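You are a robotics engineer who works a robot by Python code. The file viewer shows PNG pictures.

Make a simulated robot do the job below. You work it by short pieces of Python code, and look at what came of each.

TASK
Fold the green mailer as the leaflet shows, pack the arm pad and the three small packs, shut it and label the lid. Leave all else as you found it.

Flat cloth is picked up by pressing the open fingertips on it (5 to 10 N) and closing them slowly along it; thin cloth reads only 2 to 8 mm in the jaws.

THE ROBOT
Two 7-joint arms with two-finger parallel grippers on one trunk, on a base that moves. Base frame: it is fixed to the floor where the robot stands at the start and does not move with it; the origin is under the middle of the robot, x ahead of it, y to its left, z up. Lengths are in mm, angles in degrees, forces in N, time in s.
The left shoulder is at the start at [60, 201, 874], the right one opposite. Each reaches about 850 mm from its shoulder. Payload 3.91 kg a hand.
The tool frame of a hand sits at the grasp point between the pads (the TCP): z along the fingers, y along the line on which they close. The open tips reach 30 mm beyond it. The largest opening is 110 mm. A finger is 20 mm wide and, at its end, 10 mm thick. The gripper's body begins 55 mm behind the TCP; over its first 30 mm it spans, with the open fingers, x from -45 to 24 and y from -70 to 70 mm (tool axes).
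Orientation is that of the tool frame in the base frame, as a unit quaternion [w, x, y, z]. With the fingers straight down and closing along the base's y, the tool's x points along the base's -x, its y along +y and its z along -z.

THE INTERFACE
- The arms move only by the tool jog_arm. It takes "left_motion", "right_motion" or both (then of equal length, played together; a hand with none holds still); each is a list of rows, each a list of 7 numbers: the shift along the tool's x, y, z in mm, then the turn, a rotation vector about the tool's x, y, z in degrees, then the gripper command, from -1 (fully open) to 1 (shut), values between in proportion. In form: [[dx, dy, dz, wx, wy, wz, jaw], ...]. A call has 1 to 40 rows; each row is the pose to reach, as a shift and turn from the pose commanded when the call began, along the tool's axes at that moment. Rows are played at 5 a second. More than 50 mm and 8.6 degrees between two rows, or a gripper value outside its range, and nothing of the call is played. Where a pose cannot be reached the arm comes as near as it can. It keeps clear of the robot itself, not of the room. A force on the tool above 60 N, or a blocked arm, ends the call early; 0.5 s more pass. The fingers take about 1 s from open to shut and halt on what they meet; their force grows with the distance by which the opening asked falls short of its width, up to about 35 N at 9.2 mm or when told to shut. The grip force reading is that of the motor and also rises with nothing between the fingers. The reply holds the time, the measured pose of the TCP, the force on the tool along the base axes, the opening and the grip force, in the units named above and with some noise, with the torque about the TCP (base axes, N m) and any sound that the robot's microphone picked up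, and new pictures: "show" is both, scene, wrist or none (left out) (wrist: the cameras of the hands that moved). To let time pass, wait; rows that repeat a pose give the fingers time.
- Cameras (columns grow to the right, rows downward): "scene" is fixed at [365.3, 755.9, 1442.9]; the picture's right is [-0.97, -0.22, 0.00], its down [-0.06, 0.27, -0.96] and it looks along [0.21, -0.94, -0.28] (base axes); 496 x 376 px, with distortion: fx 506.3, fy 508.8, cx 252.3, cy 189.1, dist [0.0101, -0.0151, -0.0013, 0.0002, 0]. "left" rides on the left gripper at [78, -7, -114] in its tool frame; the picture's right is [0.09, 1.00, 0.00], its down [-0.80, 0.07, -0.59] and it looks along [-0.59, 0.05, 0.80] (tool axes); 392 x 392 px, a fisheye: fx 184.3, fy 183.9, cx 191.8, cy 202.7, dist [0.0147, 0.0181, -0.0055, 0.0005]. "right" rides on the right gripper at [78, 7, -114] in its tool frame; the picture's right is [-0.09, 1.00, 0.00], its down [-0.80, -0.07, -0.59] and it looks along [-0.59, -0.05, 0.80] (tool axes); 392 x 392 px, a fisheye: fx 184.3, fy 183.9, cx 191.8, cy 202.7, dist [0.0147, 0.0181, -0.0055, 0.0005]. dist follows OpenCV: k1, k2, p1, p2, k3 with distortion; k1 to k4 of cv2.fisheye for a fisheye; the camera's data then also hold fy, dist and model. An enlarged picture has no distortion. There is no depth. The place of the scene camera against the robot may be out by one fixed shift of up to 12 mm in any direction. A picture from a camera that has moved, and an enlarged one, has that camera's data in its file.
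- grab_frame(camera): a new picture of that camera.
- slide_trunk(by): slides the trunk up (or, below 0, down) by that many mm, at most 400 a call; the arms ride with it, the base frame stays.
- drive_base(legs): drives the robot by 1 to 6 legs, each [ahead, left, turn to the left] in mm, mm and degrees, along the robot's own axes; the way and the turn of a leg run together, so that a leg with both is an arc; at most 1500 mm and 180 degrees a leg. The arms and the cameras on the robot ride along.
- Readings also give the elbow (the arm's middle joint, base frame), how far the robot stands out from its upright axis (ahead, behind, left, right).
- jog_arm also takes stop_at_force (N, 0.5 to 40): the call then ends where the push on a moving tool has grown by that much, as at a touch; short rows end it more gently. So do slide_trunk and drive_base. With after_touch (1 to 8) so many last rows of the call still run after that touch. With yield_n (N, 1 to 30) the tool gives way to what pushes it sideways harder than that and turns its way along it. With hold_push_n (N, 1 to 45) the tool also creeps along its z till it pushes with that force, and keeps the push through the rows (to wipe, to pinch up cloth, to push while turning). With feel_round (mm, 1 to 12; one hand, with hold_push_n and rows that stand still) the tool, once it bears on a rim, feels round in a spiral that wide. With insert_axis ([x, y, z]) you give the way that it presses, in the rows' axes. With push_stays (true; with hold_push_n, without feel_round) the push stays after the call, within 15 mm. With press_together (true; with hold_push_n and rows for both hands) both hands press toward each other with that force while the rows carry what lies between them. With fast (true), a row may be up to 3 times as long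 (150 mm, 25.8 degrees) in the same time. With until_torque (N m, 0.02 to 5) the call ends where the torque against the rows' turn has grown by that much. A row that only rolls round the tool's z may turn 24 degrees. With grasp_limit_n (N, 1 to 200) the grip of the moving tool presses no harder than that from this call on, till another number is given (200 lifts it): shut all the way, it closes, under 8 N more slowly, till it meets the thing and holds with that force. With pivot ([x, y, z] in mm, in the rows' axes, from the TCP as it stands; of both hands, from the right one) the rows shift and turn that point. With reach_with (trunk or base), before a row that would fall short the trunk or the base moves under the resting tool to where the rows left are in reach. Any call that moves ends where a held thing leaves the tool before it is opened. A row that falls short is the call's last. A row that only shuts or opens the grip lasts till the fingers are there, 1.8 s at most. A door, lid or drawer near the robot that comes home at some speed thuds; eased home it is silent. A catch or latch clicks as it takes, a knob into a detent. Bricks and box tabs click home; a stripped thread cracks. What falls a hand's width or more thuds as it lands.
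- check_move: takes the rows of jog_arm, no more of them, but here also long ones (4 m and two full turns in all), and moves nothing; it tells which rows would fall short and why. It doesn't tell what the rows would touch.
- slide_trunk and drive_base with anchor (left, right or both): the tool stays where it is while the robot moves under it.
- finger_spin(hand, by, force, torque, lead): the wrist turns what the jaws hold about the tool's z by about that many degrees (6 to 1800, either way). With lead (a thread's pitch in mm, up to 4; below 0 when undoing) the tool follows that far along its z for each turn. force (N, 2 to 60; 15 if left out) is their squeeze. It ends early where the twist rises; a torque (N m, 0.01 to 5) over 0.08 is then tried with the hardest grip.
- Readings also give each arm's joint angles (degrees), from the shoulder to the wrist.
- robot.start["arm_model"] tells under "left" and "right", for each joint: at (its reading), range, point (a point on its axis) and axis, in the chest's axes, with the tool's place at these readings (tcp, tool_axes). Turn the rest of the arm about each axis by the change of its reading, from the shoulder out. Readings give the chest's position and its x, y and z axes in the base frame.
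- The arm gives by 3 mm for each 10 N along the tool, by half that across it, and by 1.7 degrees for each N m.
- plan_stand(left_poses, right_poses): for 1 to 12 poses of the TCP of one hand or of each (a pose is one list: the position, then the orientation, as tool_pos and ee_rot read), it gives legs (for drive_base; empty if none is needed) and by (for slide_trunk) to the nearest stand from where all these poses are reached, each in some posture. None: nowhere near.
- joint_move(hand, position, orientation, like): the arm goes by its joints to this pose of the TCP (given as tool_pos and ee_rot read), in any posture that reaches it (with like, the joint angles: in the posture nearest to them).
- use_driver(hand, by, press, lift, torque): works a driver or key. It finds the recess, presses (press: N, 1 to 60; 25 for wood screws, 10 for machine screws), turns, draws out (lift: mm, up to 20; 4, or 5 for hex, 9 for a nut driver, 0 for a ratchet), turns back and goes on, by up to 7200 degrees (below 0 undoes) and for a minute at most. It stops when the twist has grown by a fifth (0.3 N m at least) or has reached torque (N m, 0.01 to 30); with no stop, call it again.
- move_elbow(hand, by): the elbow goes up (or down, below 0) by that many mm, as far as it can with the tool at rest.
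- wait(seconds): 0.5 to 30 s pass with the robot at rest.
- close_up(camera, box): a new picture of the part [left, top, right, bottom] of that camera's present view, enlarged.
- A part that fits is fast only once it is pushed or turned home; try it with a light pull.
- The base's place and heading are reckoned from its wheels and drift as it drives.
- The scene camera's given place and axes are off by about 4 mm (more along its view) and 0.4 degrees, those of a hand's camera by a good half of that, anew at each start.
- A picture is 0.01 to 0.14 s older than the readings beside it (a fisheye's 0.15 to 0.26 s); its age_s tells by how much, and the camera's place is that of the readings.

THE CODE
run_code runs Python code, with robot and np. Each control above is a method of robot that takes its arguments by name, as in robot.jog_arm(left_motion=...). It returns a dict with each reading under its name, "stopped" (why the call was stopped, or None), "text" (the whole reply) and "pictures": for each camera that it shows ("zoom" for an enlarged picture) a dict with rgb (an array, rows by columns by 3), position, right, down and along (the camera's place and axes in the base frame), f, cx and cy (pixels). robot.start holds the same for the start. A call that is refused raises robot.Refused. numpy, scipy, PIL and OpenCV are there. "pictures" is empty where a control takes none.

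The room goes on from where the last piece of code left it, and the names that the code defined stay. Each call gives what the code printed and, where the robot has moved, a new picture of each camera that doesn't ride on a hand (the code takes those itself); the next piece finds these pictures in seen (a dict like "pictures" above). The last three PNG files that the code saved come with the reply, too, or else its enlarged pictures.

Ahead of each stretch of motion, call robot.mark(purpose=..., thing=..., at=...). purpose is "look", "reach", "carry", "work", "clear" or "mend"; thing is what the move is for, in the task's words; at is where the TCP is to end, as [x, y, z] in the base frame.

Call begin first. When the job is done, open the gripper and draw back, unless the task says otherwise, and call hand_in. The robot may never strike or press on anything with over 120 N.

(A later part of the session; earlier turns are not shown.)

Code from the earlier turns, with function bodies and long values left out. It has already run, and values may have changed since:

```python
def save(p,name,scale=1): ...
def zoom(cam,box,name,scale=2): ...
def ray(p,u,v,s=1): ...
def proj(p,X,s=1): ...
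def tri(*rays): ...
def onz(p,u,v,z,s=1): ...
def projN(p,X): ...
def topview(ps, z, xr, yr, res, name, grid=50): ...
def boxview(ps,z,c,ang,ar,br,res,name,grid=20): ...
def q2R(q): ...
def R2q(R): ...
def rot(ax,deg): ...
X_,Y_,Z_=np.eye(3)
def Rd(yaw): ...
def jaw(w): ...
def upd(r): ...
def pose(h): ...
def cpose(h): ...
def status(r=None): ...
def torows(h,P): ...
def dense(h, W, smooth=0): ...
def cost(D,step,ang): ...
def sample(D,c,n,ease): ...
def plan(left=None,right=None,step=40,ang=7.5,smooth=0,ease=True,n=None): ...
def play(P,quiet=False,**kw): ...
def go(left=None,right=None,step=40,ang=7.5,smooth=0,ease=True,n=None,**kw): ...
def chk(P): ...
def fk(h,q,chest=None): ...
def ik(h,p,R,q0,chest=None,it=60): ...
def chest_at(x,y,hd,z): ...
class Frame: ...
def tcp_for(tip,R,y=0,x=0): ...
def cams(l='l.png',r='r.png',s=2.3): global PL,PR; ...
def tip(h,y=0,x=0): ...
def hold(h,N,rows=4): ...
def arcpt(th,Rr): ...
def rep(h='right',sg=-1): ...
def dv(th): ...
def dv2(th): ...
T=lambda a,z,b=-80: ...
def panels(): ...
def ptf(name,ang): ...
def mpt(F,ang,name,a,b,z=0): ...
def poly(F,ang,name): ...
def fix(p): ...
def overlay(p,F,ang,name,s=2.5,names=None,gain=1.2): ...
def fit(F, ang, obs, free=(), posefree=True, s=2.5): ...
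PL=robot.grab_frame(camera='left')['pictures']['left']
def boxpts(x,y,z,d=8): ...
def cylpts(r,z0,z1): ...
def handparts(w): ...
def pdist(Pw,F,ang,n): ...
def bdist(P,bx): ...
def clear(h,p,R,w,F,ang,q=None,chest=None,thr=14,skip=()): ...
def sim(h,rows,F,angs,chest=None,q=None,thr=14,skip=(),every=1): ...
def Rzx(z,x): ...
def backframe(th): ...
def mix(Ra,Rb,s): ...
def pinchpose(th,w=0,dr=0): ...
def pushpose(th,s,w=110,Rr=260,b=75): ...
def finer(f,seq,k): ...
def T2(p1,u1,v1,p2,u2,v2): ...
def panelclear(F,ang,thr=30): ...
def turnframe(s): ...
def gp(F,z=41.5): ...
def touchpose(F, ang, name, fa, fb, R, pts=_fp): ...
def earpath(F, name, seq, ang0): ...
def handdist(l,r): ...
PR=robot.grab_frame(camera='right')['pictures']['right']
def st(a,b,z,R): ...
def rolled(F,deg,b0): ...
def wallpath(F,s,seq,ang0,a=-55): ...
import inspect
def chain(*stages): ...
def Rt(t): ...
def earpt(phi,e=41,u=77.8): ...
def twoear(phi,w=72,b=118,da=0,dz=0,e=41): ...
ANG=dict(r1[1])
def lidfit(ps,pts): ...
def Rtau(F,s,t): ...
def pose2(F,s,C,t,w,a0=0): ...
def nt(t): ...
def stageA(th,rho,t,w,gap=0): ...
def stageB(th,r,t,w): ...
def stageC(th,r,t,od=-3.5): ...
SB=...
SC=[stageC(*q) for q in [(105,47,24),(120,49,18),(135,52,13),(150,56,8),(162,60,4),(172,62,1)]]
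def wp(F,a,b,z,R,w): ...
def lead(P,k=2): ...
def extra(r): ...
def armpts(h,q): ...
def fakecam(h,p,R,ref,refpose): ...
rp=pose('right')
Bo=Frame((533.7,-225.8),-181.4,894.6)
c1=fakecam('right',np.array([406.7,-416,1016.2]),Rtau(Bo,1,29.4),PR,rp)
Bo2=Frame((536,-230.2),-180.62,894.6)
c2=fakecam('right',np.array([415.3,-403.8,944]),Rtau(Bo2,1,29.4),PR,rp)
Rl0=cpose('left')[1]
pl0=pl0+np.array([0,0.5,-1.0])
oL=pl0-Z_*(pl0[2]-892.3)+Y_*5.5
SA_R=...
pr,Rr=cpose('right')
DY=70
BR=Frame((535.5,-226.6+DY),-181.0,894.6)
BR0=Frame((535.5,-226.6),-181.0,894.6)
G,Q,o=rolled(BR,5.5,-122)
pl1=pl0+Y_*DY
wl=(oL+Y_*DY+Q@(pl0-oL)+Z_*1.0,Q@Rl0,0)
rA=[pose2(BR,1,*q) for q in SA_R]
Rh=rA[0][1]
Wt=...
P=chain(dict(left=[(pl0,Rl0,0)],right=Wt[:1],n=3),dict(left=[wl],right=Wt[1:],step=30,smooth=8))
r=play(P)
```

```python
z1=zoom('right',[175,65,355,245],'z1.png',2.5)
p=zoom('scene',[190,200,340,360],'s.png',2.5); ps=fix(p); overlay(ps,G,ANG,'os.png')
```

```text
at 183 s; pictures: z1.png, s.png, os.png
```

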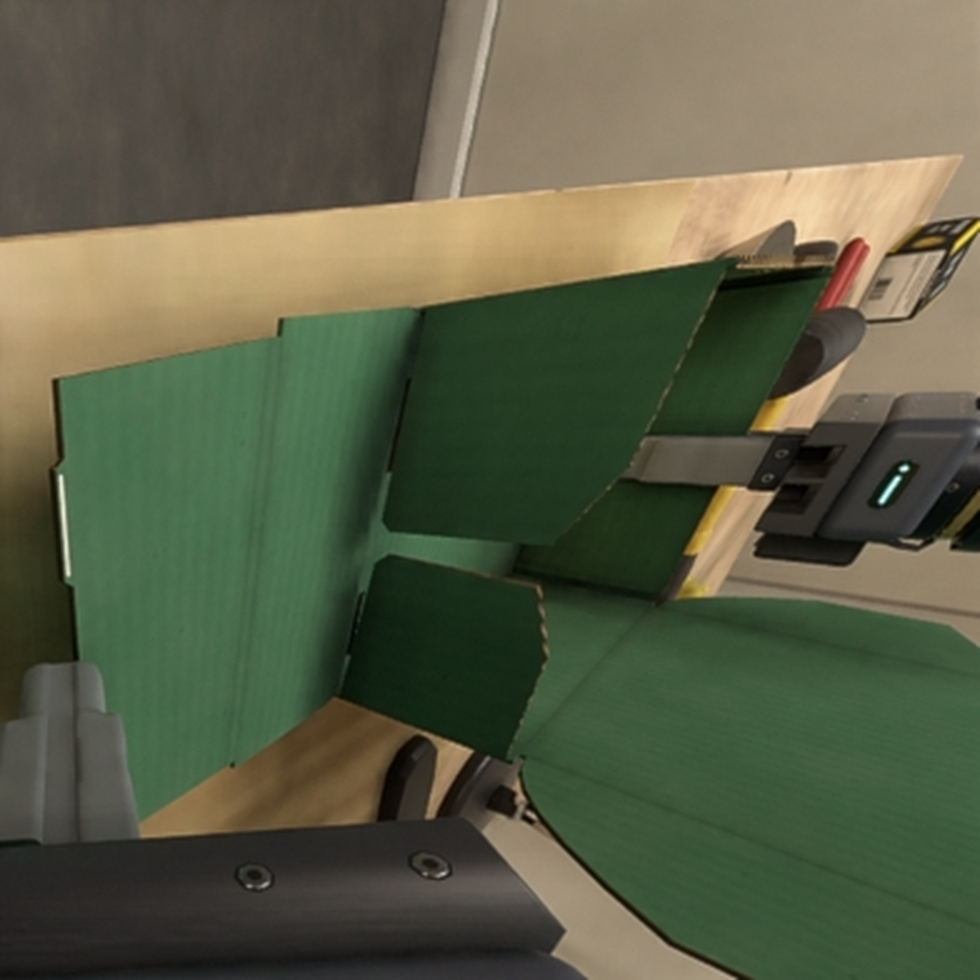

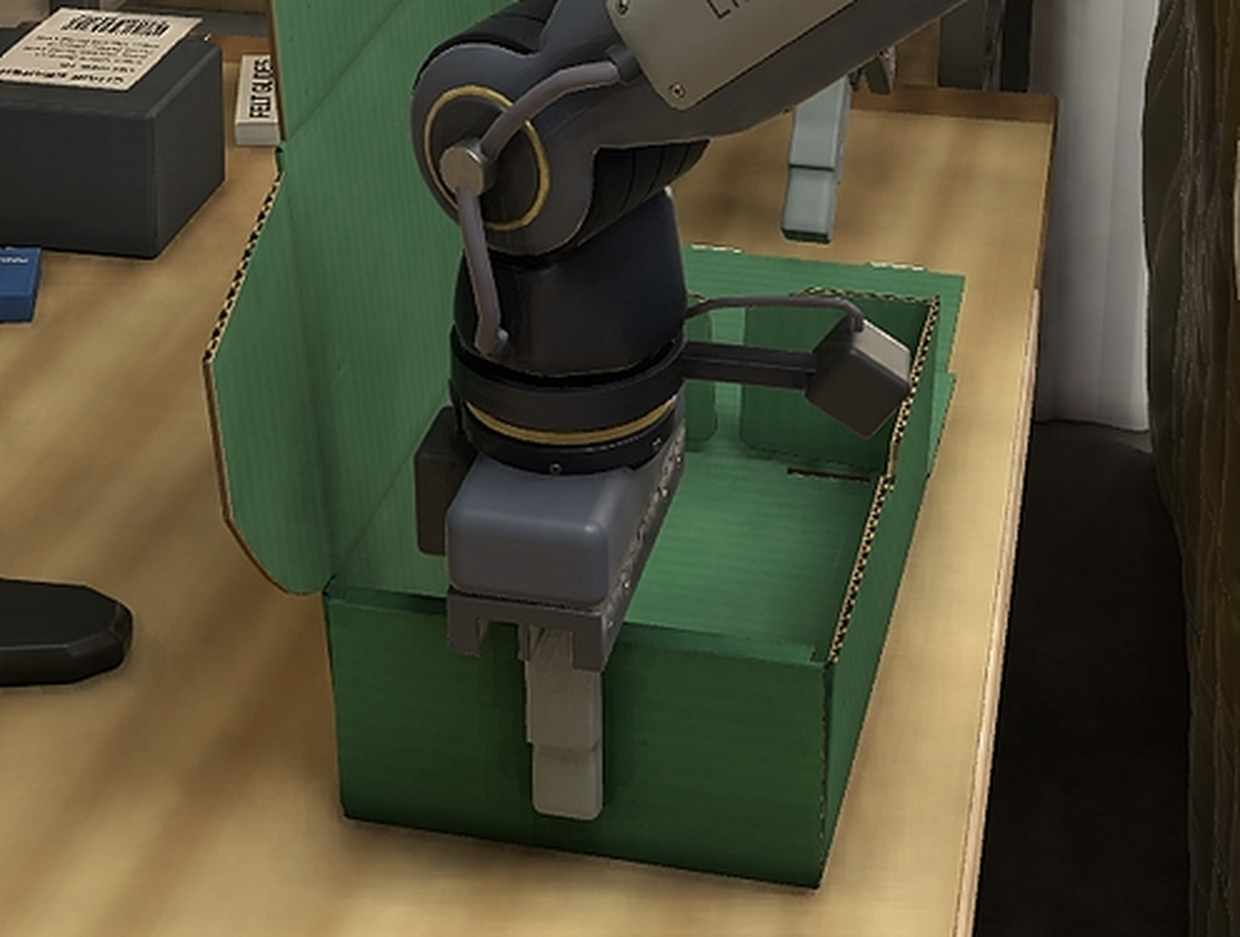

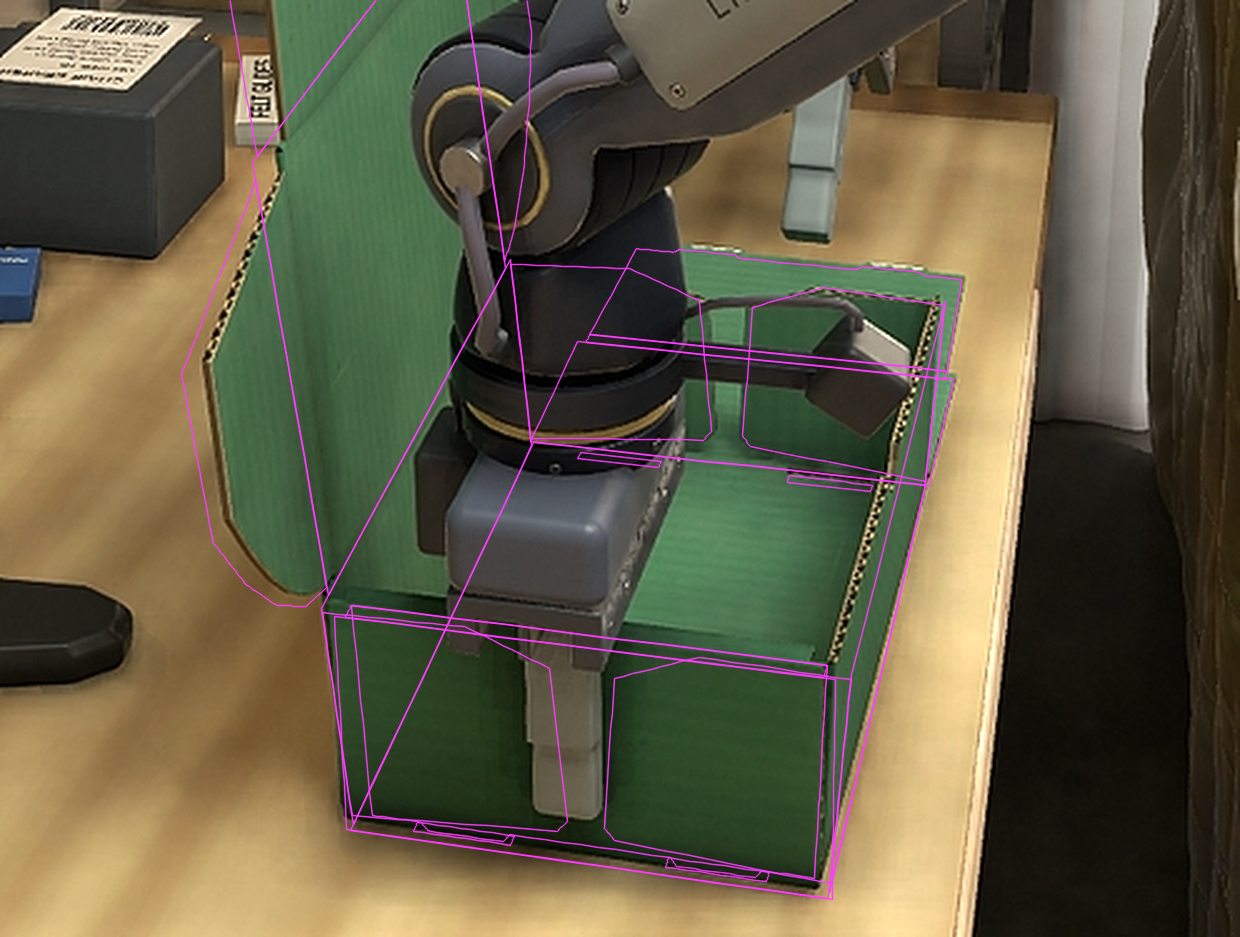

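```python
from scipy.optimize import least_squares
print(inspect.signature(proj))
def fit6(F0,ang,obs,free=(),roll=5.5,b0=-122):
    def mk(x):
        F=Frame((x[0],x[1]),x[2],894.6); G=rolled(F,x[3],b0)[0]; G.c=G.c+Z_*x[4]; a=dict(ang); a.update(dict(zip(free,x[5:]))); return F,G,a
    def res(x,pri=True):
        F,G,a=mk(x); o=[]
        for p,u,v,n,fa,fb in obs:
            X=mpt(G,a,n,fa,fb); c,d=ray(p,u,v,2.5); e=X-c; o+=list(e-d*(e@d))
        return np.array(o+([x[4]*0.7] if pri else []))
    x=least_squares(res,[F0.c[0],F0.c[1],F0.ang,roll,0]+[ang.get(k,0) for k in free]).x
    print(np.round(x,1),np.round(np.linalg.norm(res(x,False).reshape(-1,3),axis=1),1)); return mk(x)
obsR=[(z1,59,380,'inL',71.5,286),(z1,283,319,'outL',78,203.7),(z1,231,767,'outL',-78,203.7),(z1,335,697,'base',-77,119.8),(z1,419,309,'base',77,119),(z1,727,260,'front',158,117),(z1,511,760,'earbL',-156.2,117),(z1,558,542,'earfL',140.7,188.5),(z1,541,586,'earbL',-140.7,188.5),(z1,670,942,'flapL',-224,184),(z1,655,604,'back',-158,-111)]
obsS=[(ps,964,276,'inL',71.5,286),(ps,955,375,'outL',78,203.7),(ps,938,299,'front',158,117),(ps,828,474,'base',40.5,113.7)]
F1,G1,A1=fit6(BR,ANG,obsR,free=('front','back','earfL','earbL','outL'))
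F2,G2,A2=fit6(BR,ANG,obsR+obsS,free=('front','back','earfL','earbL','outL'))
for G_,A_ in((G1,A1),(G2,A2)): print(np.round(BR.inv(mpt(G_,A_,'inL',0,286)),1))
```

```text
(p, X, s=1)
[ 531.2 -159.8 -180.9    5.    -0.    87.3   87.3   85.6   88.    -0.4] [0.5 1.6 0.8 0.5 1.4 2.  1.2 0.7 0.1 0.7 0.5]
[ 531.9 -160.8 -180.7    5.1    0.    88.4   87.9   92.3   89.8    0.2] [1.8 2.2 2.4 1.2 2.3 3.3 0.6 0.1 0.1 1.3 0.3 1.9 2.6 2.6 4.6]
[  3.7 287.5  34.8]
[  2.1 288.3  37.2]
at 183 s; pictures: none, as the robot has not moved
```

```python
BR=Frame((532.0,-160.3),-180.85,894.6); ANG.update(front=87.5,back=87.5,earfL=87,earbL=88)
SA_R=[stageA(*q) for q in [(12.7,152,36,0,3),(23,150,37,0),(38,148,38,3),(54,151,36,22),(66,154,33,42),(78,156,31,58),(89,157,30,64)]]
print(SA_R[0])
rA=[pose2(BR,1,*q) for q in SA_R]
robot.mark(purpose='work',thing='green mailer: right side wall up',at=np.round(rA[-1][0],0).tolist())
P=chain(dict(right=[wp(BR,0,300,26,Rh,0),rA[0]],step=12,smooth=4),dict(right=rA[1:3],left=[(pl1,Rl0,0)],step=13,smooth=2))
print(len(P['right']))
r=play(P); extra(r)
ANG['outL']=38
cams(None,None); overlay(PR,BR,ANG,'or.png')
```

```text
(array([-160.3,   10.1]), 36, 0)
13
t 185.6 stopped: None ['stops so far: 1']
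l [538.7 -46.7 944.4] z [0.004, -0.008, -1.0] F [0.4, 2.2, 1.6] T [-0.05, -0.14, 0.07] w 9.3 15.3 q [4.0, 46.0, 10.0, 90.0, -35.0, 50.0, 26.0] el [324.0, 66.0, 1348.0]
r [ 528.6 -429.8  996.9] z [0.015, 0.608, -0.794] F [-0.4, -1.6, -0.2] T [-0.03, 0.02, -0.02] w 1.8 0.1 q [4.0, 40.0, -13.0, 89.0, 30.0, 59.0, -31.0] el [293.0, -537.0, 1375.0]
EXTRA []
at 186 s; pictures: scene, or.png
```

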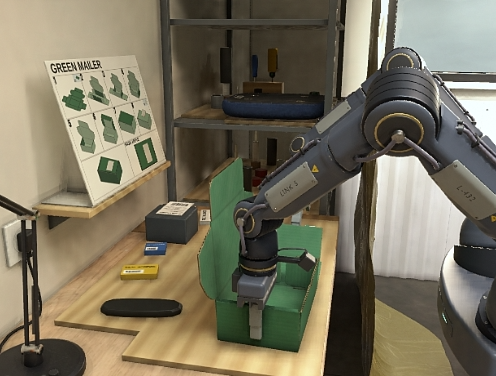

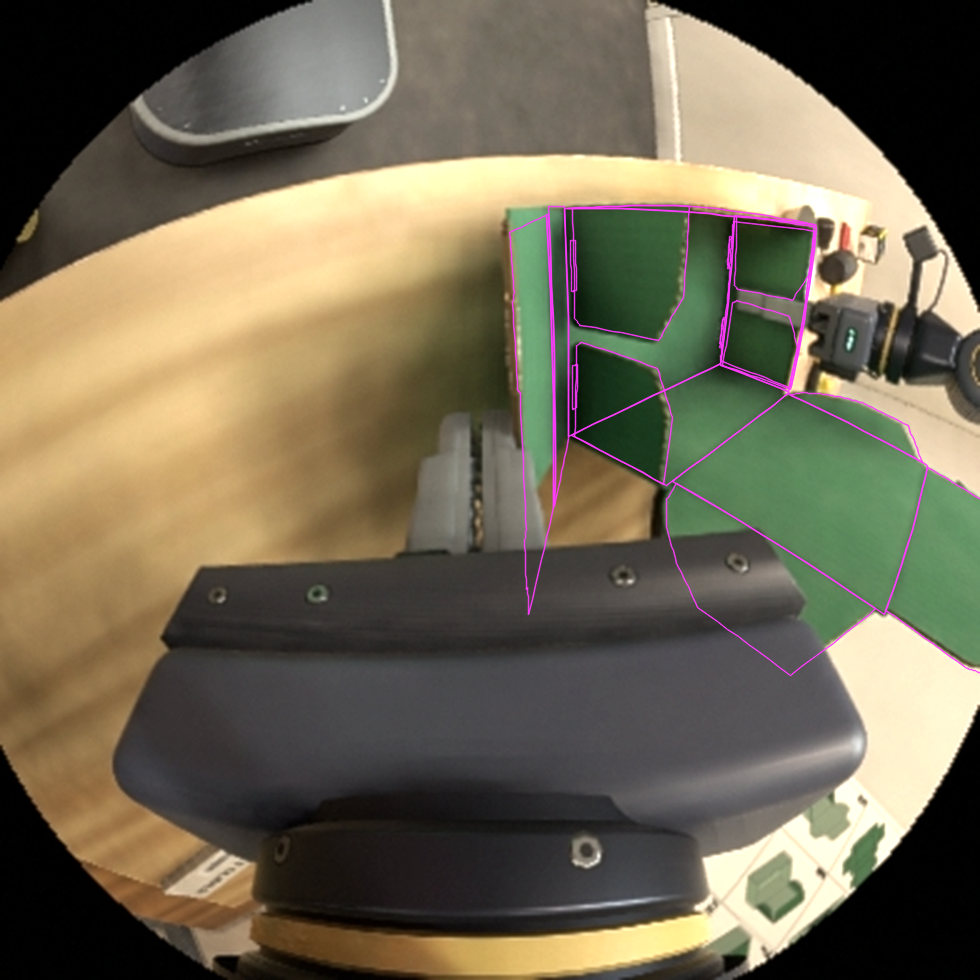

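```python
r=play(plan(right=rA[3:],step=14,smooth=3)); extra(r)
ANG.update(outL=89,earfL=90,earbL=90)
cams(None,None); overlay(PR,BR,ANG,'or.png')
```

```text
t 187.9 stopped: None ['stops so far: 1']
l [538.4 -46.7 944.4] z [0.004, -0.012, -1.0] F [0.2, 1.5, 1.5] T [-0.07, -0.11, -0.02] w 9.3 15.8 q [4.0, 46.0, 10.0, 90.0, -35.0, 50.0, 26.0] el [322.0, 65.0, 1350.0]
r [ 529.7 -335.9 1055.6] z [0.008, 0.493, -0.87] F [0.2, -2.0, 0.1] T [-0.03, 0.03, -0.01] w 64.0 0.1 q [-15.0, 36.0, -16.0, 90.0, 23.0, 56.0, -11.0] el [267.0, -478.0, 1411.0]
EXTRA []
at 188 s; pictures: scene, or.png
```

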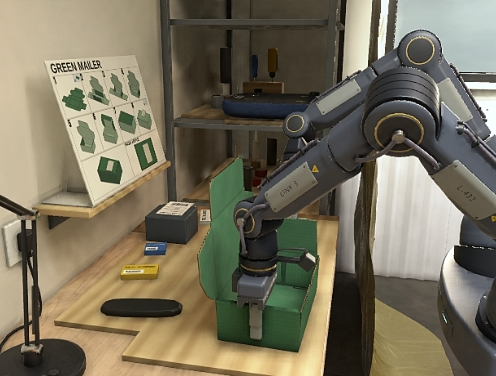

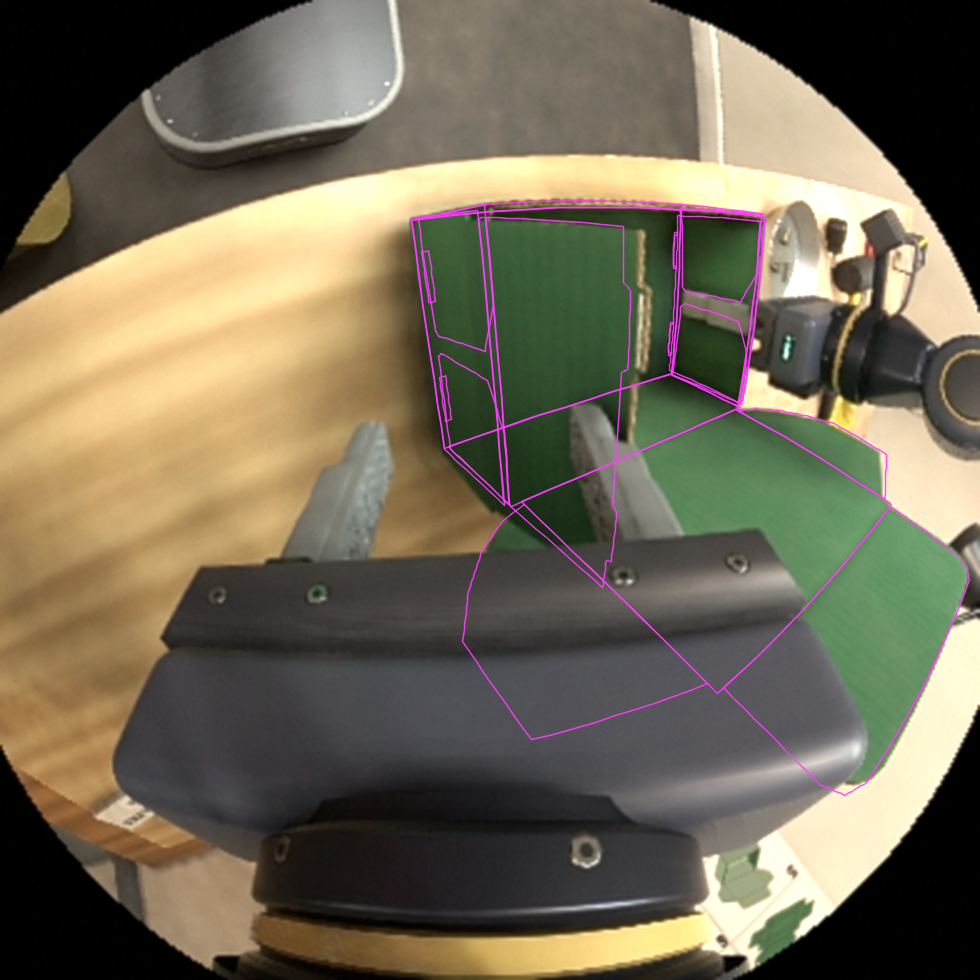

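```python
rB=[pose2(BR,1,*q) for q in SB]
SC_R=SC[:4]+[(np.array([12.5,29.]),5,30)]
rC=[pose2(BR,1,*q) for q in SC_R]
robot.mark(purpose='work',thing='green mailer: right inner wall rolled down',at=np.round(pose2(BR,1,(3.3,20),0,0)[0],0).tolist())
r=play(plan(right=rB[:4],step=9,smooth=2)); extra(r)
ANG.update(outL=90,spineL=45)
cams(None,None); overlay(PR,BR,ANG,'or.png')
```

```text
t 189.9 stopped: None ['stops so far: 1']
l [538.5 -46.7 944.3] z [0.004, -0.004, -1.0] F [-0.4, -0.6, 1.6] T [0.14, -0.26, -0.02] w 9.3 15.6 q [4.0, 46.0, 9.0, 90.0, -36.0, 50.0, 26.0] el [323.0, 65.0, 1350.0]
r [ 532.2 -286.1 1027.6] z [0.011, 0.498, -0.867] F [1.4, -0.4, 1.8] T [0.11, 0.01, -0.03] w 64.0 0.6 q [-18.0, 41.0, -14.0, 91.0, 25.0, 50.0, -8.0] el [291.0, -457.0, 1395.0]
EXTRA []
at 190 s; pictures: scene, or.png
```

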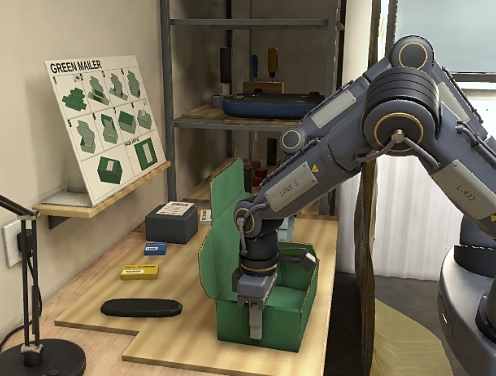

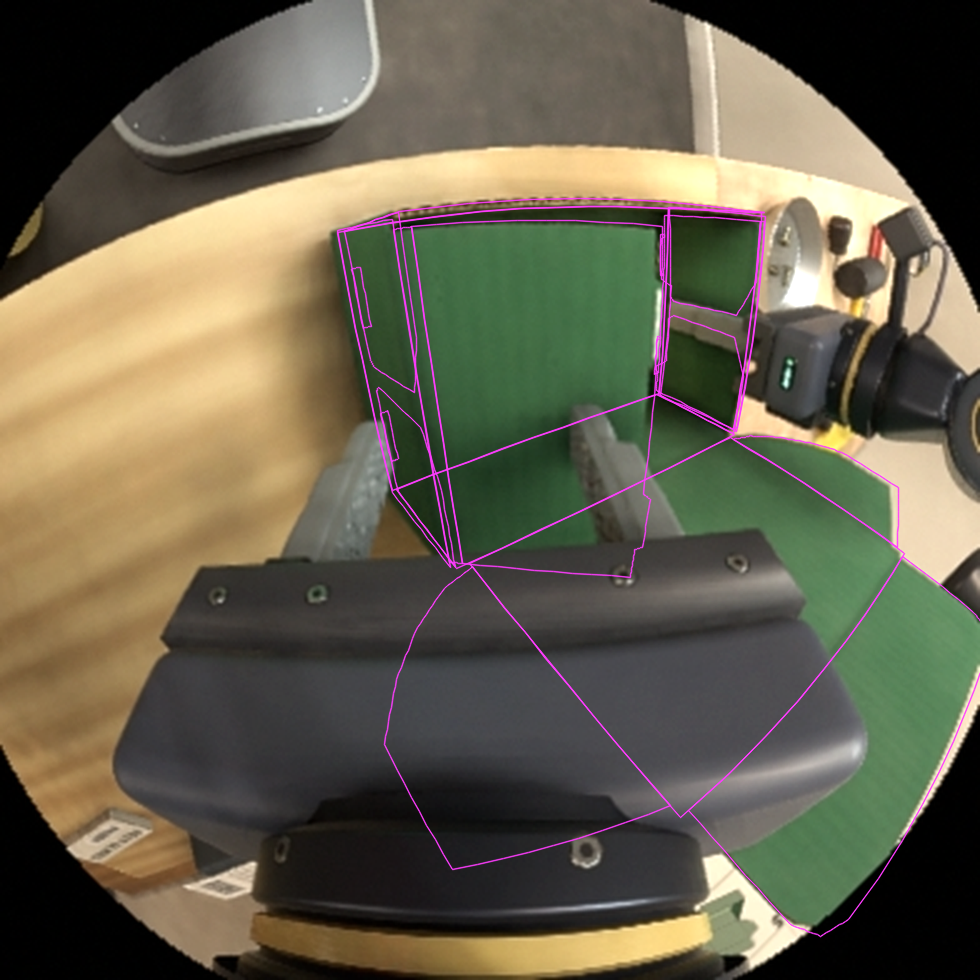

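```python
BR=Frame((532.0,-161.3),-180.85,894.6)
rB=[pose2(BR,1,*q) for q in SB]; rC=[pose2(BR,1,*q) for q in SC_R]
r=play(plan(right=rB[4:]+rC[:2],step=8,smooth=2,ang=3)); extra(r)
ANG.update(spineL=90,inL=25)
cams(None,None); overlay(PR,BR,ANG,'or.png')
```

```text
t 193.3 stopped: None ['stops so far: 1']
l [539.  -46.  944.2] z [-0.0, -0.004, -1.0] F [-0.9, 3.2, 0.0] T [0.11, -0.27, 0.05] w 9.3 15.8 q [4.0, 46.0, 9.0, 90.0, -36.0, 50.0, 26.0] el [322.0, 66.0, 1349.0]
r [ 531.5 -268.   972.4] z [0.006, 0.295, -0.956] F [-1.3, -2.7, 2.6] T [0.06, 0.0, -0.01] w 53.8 2.6 q [-28.0, 50.0, -21.0, 89.0, 18.0, 45.0, 1.0] el [306.0, -395.0, 1380.0]
EXTRA []
at 193 s; pictures: scene, or.png
```

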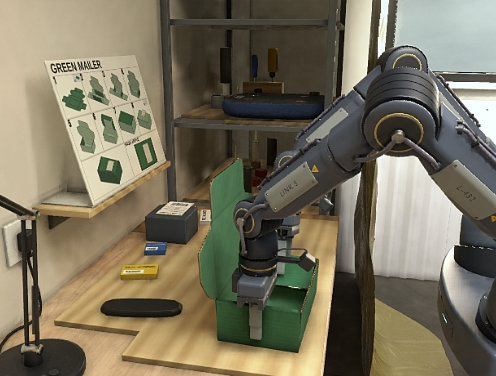

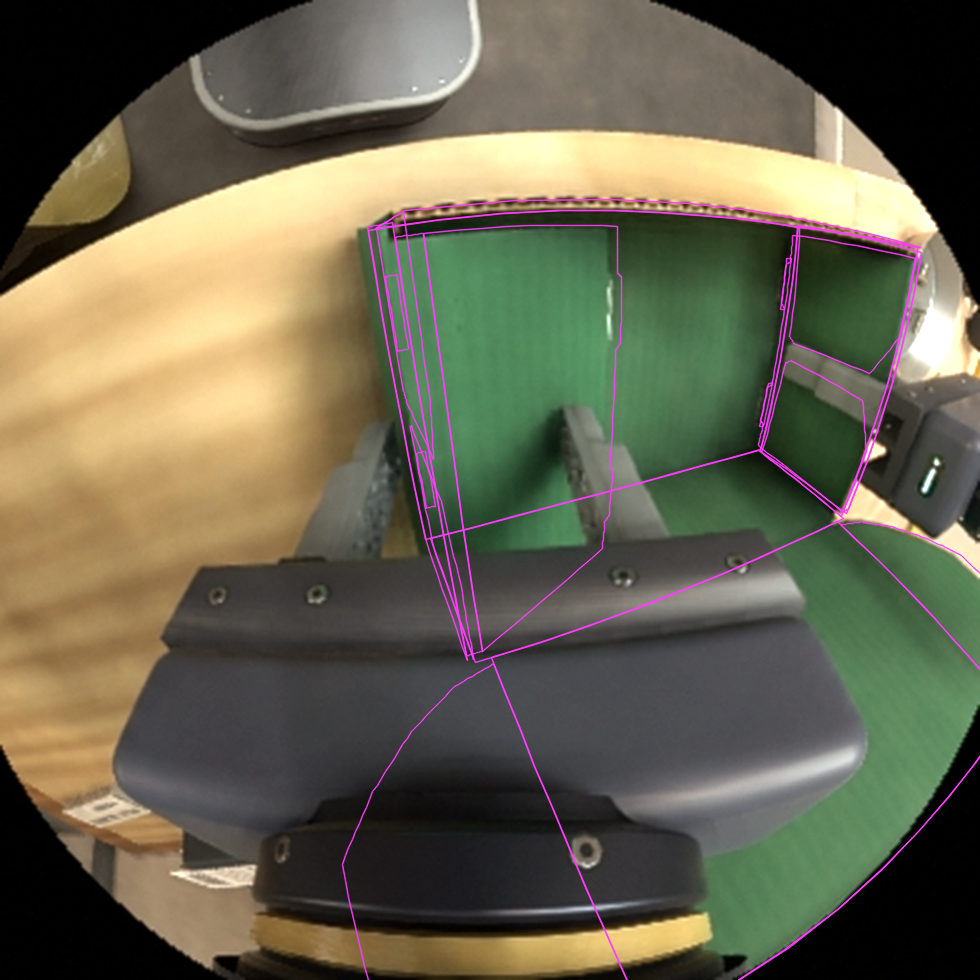

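```python
BR=Frame((532.0,-162.2),-180.85,894.6)
rC=[pose2(BR,1,*q) for q in SC[2:4]+[(np.array([12.5,29.]),5,29),(np.array([7,29.]),4,12),(np.array([4.5,29.]),3,0)]]
P=lead(plan(right=rC,step=4.5,smooth=1,ang=2),1); P['right']+=[P['right'][-1]]
print(len(P['right']))
r=play(P); extra(r)
print(np.round(BR.inv(tip('right')),1))
z1=zoom('right',[110,60,270,220],'z1.png',2.5)
```

```text
11
t 195.6 stopped: None ['stops so far: 1']
l [538.4 -44.9 945.4] z [-0.002, -0.004, -1.0] F [1.3, 3.4, 3.2] T [0.15, 0.42, -0.02] w 9.3 15.8 q [4.0, 46.0, 9.0, 90.0, -36.0, 51.0, 26.0] el [323.0, 65.0, 1348.0]
r [ 531.  -275.8  957.4] z [0.007, 0.072, -0.997] F [-0.5, 3.7, 12.9] T [0.67, -0.09, -0.04] w 23.2 33.7 q [-36.0, 55.0, -29.0, 87.0, 11.0, 47.0, 11.0] el [299.0, -346.0, 1371.0]
EXTRA []
[ -0.9 111.4  32.9]
at 196 s; pictures: scene, z1.png
```

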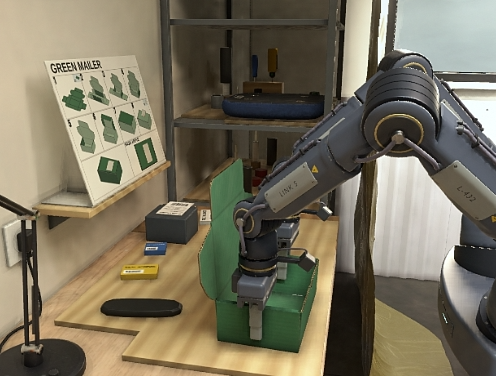

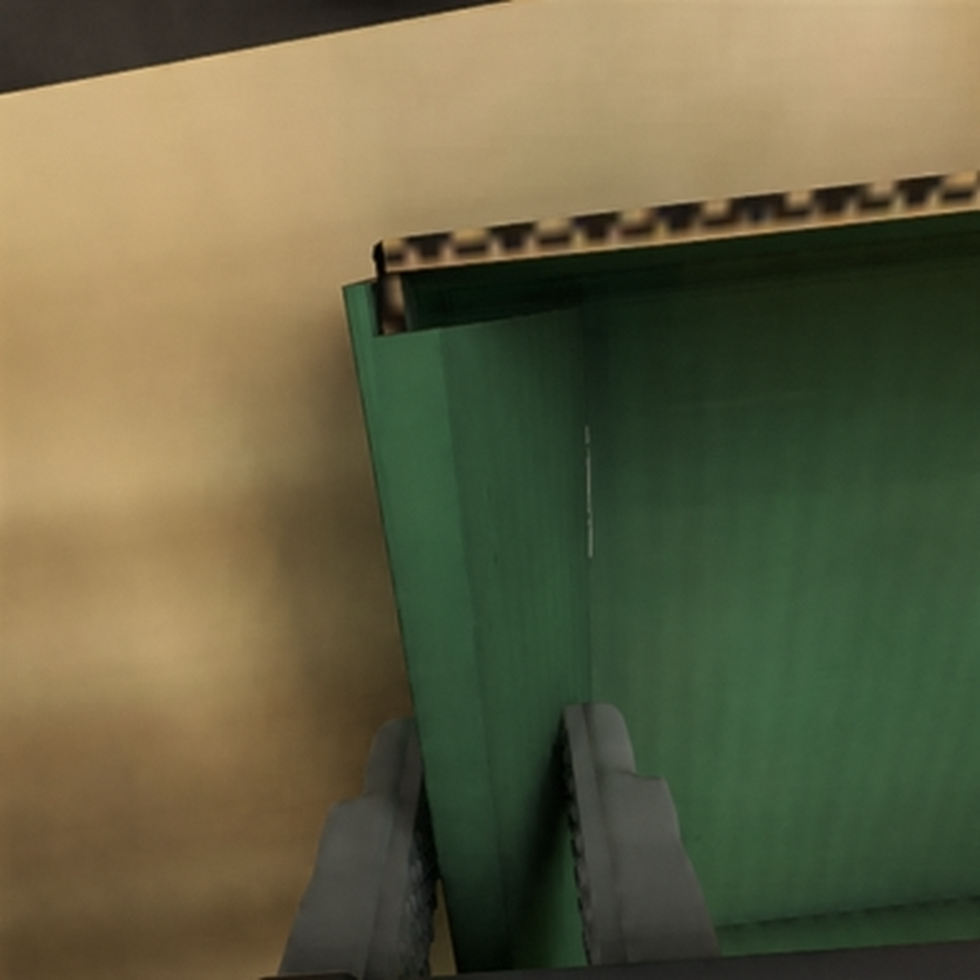

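```python
P=plan(right=[pose2(BR,1,(5.5,35),6,0)],n=5); P['right']+=[P['right'][-1]]
r=play(P); extra(r)
print(np.round(BR.inv(tip('right')),1))
z1=zoom('right',[110,60,270,220],'z1.png',2.5)
```

```text
t 197.2 stopped: None ['stops so far: 1']
l [537.8 -46.7 944.1] z [-0.002, -0.004, -1.0] F [-0.7, 1.5, 0.3] T [0.09, -0.21, -0.02] w 9.3 16.0 q [4.0, 46.0, 9.0, 90.0, -36.0, 50.0, 26.0] el [322.0, 66.0, 1350.0]
r [ 531.5 -280.3  959.1] z [0.005, 0.106, -0.994] F [0.1, -1.8, 0.7] T [0.16, 0.02, -0.01] w 18.0 32.6 q [-35.0, 54.0, -29.0, 88.0, 13.0, 46.0, 8.0] el [305.0, -353.0, 1374.0]
EXTRA []
[ -1.4 114.9  34.7]
at 197 s; pictures: scene, z1.png
```

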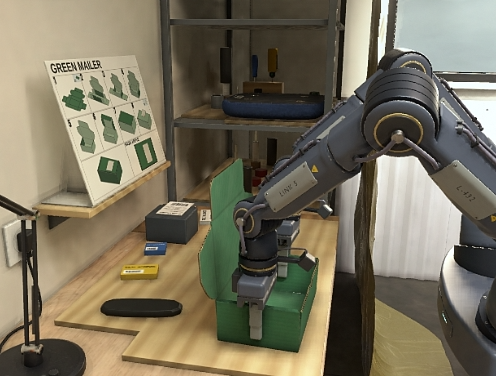

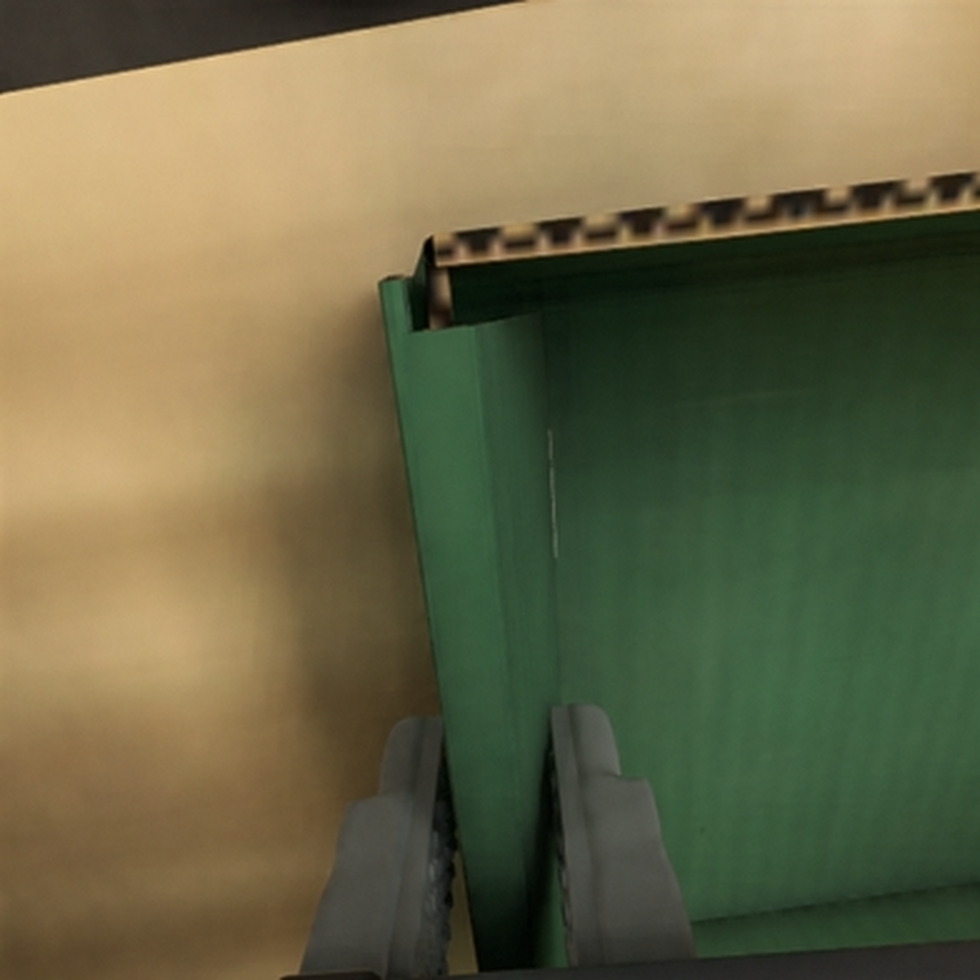

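```python
P=plan(right=[pose2(BR,1,(4.2,38.5),5,0)],n=4); P['right']+=[P['right'][-1]]*2
r=play(P); extra(r)
print(np.round(BR.inv(tip('right')),1))
z1=zoom('right',[110,60,270,220],'z1.png',2.5)
```

```text
t 198.7 stopped: None ['left_mean force: [-0.71, 0.2, 1.46]', 'right_mean force: [1.07, 0.73, -0.36]', 'stops so far: 1']
l [537.6 -46.9 944.1] z [-0.0, -0.012, -1.0] F [-1.2, 0.2, 1.3] T [-0.08, 0.0, 0.01] w 8.9 15.4 q [4.0, 46.0, 10.0, 90.0, -35.0, 50.0, 26.0] el [322.0, 70.0, 1350.0]
r [ 530.1 -280.3  964. ] z [0.005, 0.092, -0.996] F [2.0, 0.8, 0.3] T [0.26, 0.05, -0.25] w 17.1 30.8 q [-36.0, 54.0, -30.0, 87.0, 13.0, 47.0, 9.0] el [298.0, -350.0, 1374.0]
EXTRA []
[  0.  115.4  39.5]
at 199 s; pictures: scene, z1.png
```

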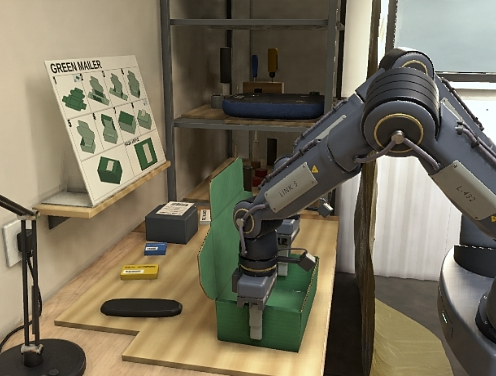

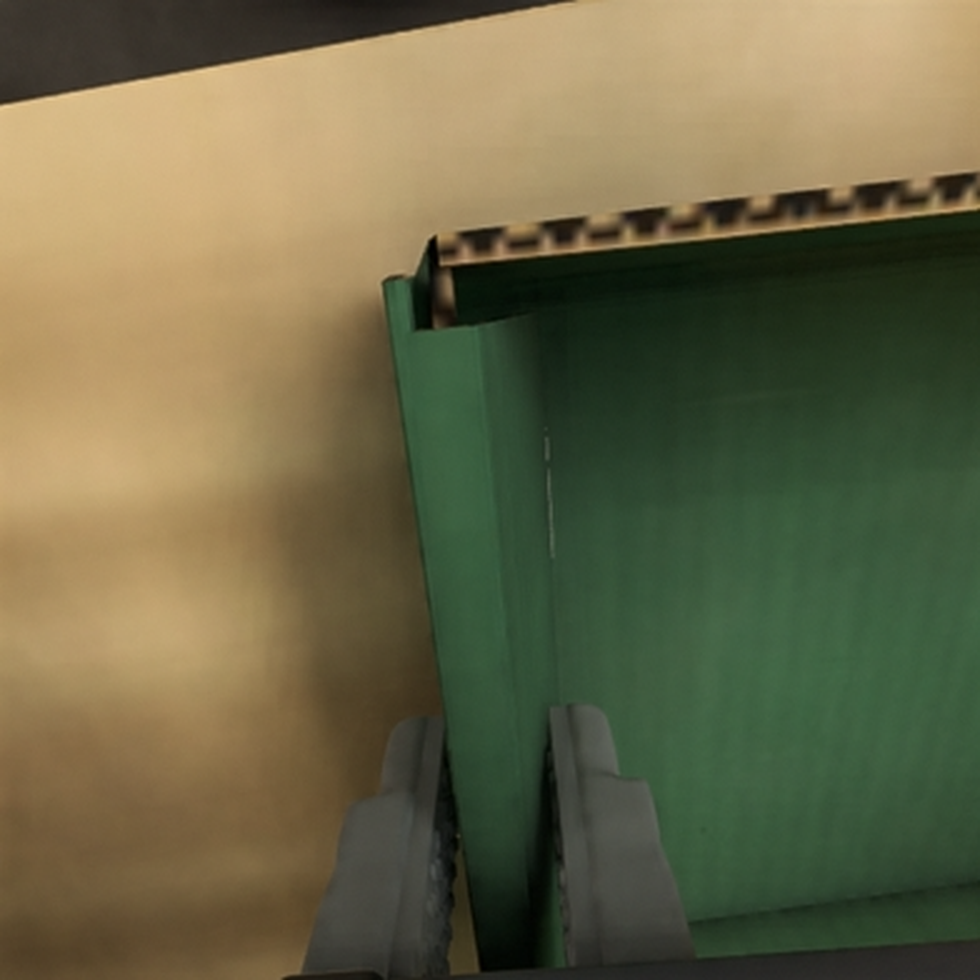

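```python
robot.mark(purpose='mend',thing='green mailer: right inner wall',at=np.round(pose2(BR,1,(4.2,14),2,0)[0],0).tolist())
W=[pose2(BR,1,(6,35),5,22),pose2(BR,1,(9,34),4.5,28),pose2(BR,1,(10,30),4,28),pose2(BR,1,(10,23),3.5,28),pose2(BR,1,(10,17),3,28),pose2(BR,1,(10,14),3,28)]
W[0]=(W[0][0],W[0][1],28)
r=play({'right':W}); extra(r); print(np.round(BR.inv(tip('right')),1))
```

```text
t 200.2 stopped: None ['stops so far: 1']
l [537.7 -46.8 944.1] z [-0.0, -0.002, -1.0] F [-0.3, -0.2, 0.9] T [0.13, -0.15, 0.1] w 9.4 15.9 q [4.0, 46.0, 9.0, 90.0, -36.0, 50.0, 26.0] el [326.0, 67.0, 1346.0]
r [ 531.5 -273.2  939.2] z [0.002, 0.044, -0.999] F [-0.7, 0.1, 0.7] T [0.09, -0.01, -0.01] w 28.6 1.1 q [-37.0, 58.0, -30.0, 86.0, 12.0, 46.0, 11.0] el [308.0, -333.0, 1361.0]
EXTRA []
[ -1.2 109.7  14.6]
at 200 s; pictures: scene
```

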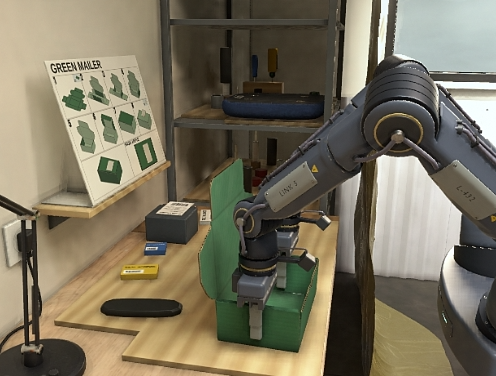

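```python
W=[pose2(BR,1,(10,14.5),3,0),pose2(BR,1,(9,15),3,0),pose2(BR,1,(7.5,16),3.5,0),pose2(BR,1,(6,17),3.5,0),pose2(BR,1,(4.7,17.5),3.5,0),pose2(BR,1,(4,17.5),3,0),pose2(BR,1,(4,17.5),3,0)]
r=play({'right':W}); extra(r); print(np.round(BR.inv(tip('right')),1))
z1=zoom('right',[110,60,270,220],'z1.png',2.5)
```

```text
t 202.1 stopped: None ['stops so far: 1']
l [539.8 -46.  946.5] z [-0.002, -0.002, -1.0] F [-1.3, 1.4, 4.0] T [0.17, 0.01, -0.02] w 9.4 16.6 q [4.0, 46.0, 9.0, 90.0, -35.0, 51.0, 26.0] el [323.0, 66.0, 1349.0]
r [ 531.4 -281.2  940.9] z [-0.002, 0.01, -1.0] F [0.4, -1.2, -4.3] T [-1.23, 0.07, -0.24] w 8.7 34.7 q [-38.0, 59.0, -31.0, 86.0, 11.0, 46.0, 12.0] el [307.0, -328.0, 1360.0]
EXTRA []
[ -1.1 118.7  16.3]
at 202 s; pictures: scene, z1.png
```

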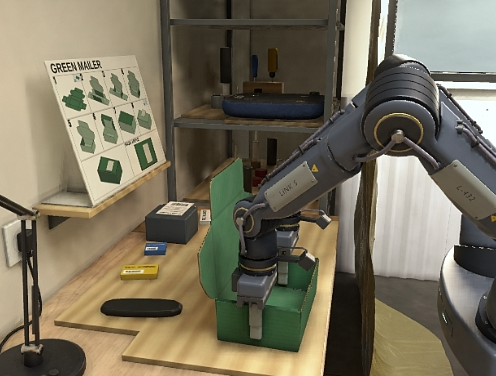

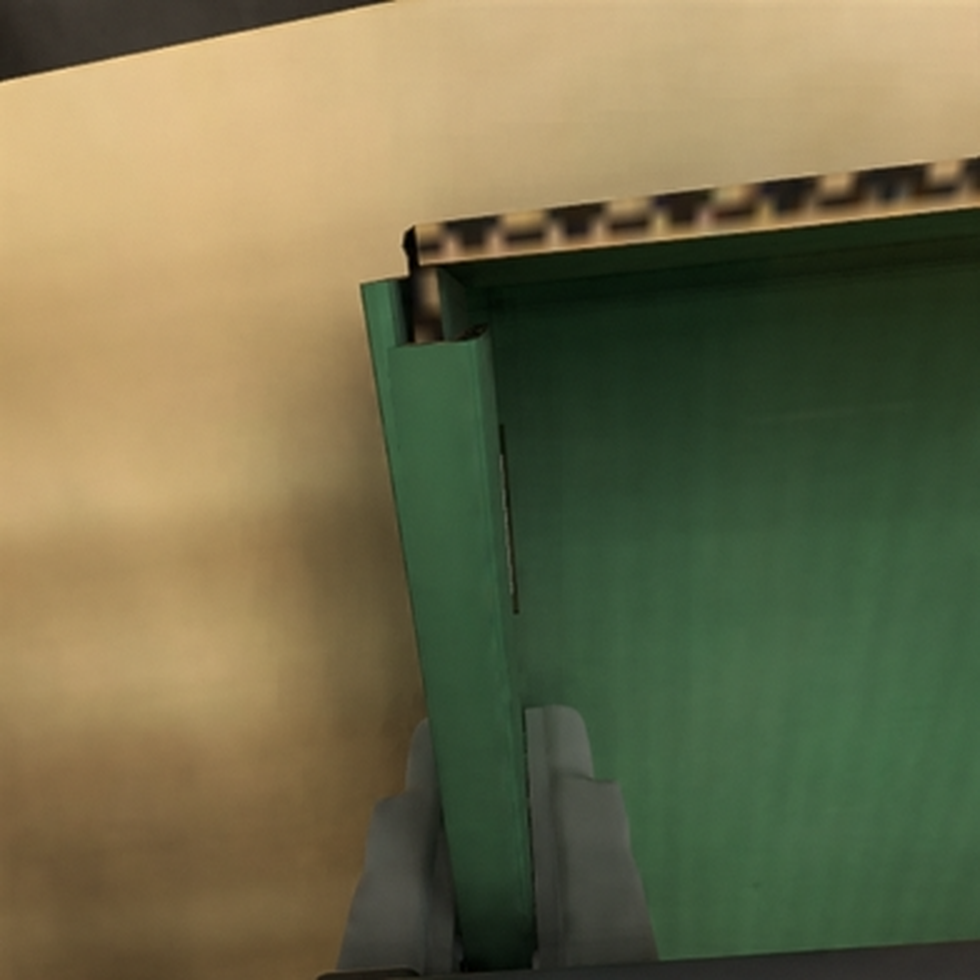

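```python
robot.mark(purpose='work',thing='green mailer: right inner wall pressed home',at=np.round(pose2(BR,1,(2.2,10),0,0)[0],0).tolist())
P=chain(dict(right=[pose2(BR,1,(2.2,14),0,0)],n=3),dict(right=[pose2(BR,1,(2.2,1),0,0)],n=7)); P['right']+=[P['right'][-1]]
r=play(P,grasp_limit_n=15); extra(r); print(np.round(BR.inv(tip('right')),1))
z1=zoom('right',[110,60,270,220],'z1.png',2.5)
```

```text
t 204.4 stopped: None ['heard: click, click', 'stops so far: 1']
l [538.4 -45.2 943.5] z [-0.0, -0.002, -1.0] F [0.8, 3.6, 1.8] T [0.12, -0.31, 0.06] w 9.4 15.2 q [4.0, 46.0, 9.0, 90.0, -36.0, 51.0, 26.0] el [321.0, 64.0, 1349.0]
r [ 531.3 -280.1  934.7] z [0.008, -0.006, -1.0] F [-3.5, -4.3, 21.0] T [-0.08, -0.02, -0.03] w 9.3 15.6 q [-38.0, 60.0, -32.0, 86.0, 11.0, 46.0, 12.0] el [310.0, -321.0, 1356.0]
EXTRA ['heard: click, click']
[ -1.3 118.1  10.1]
at 204 s; pictures: scene, z1.png
```

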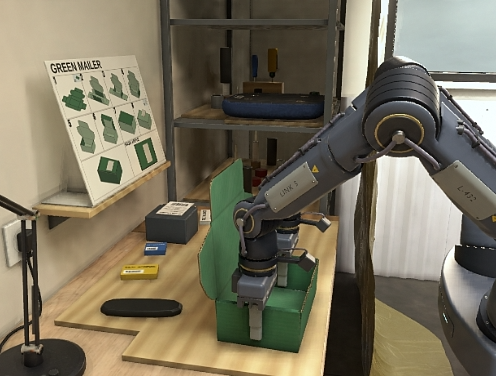

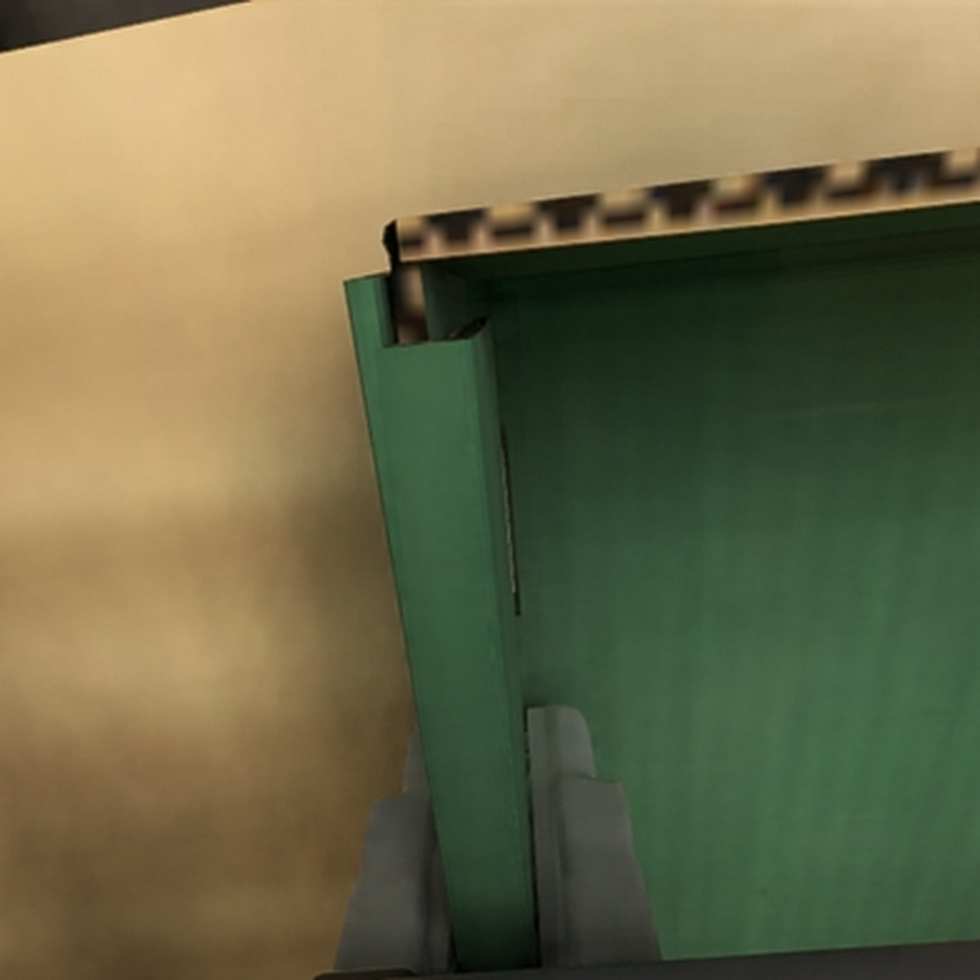

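```python
ANG.update(outL=90,spineL=90,inL=90,front=88,back=88)
pa=fix(zoom('scene',[90,255,200,338],'a.png',2.5))
pb=fix(zoom('scene',[125,190,225,265],'b.png',2.5))
cams(None,'r.png',2.5)
```

```text
at 204 s; pictures: a.png, b.png, r.png
```

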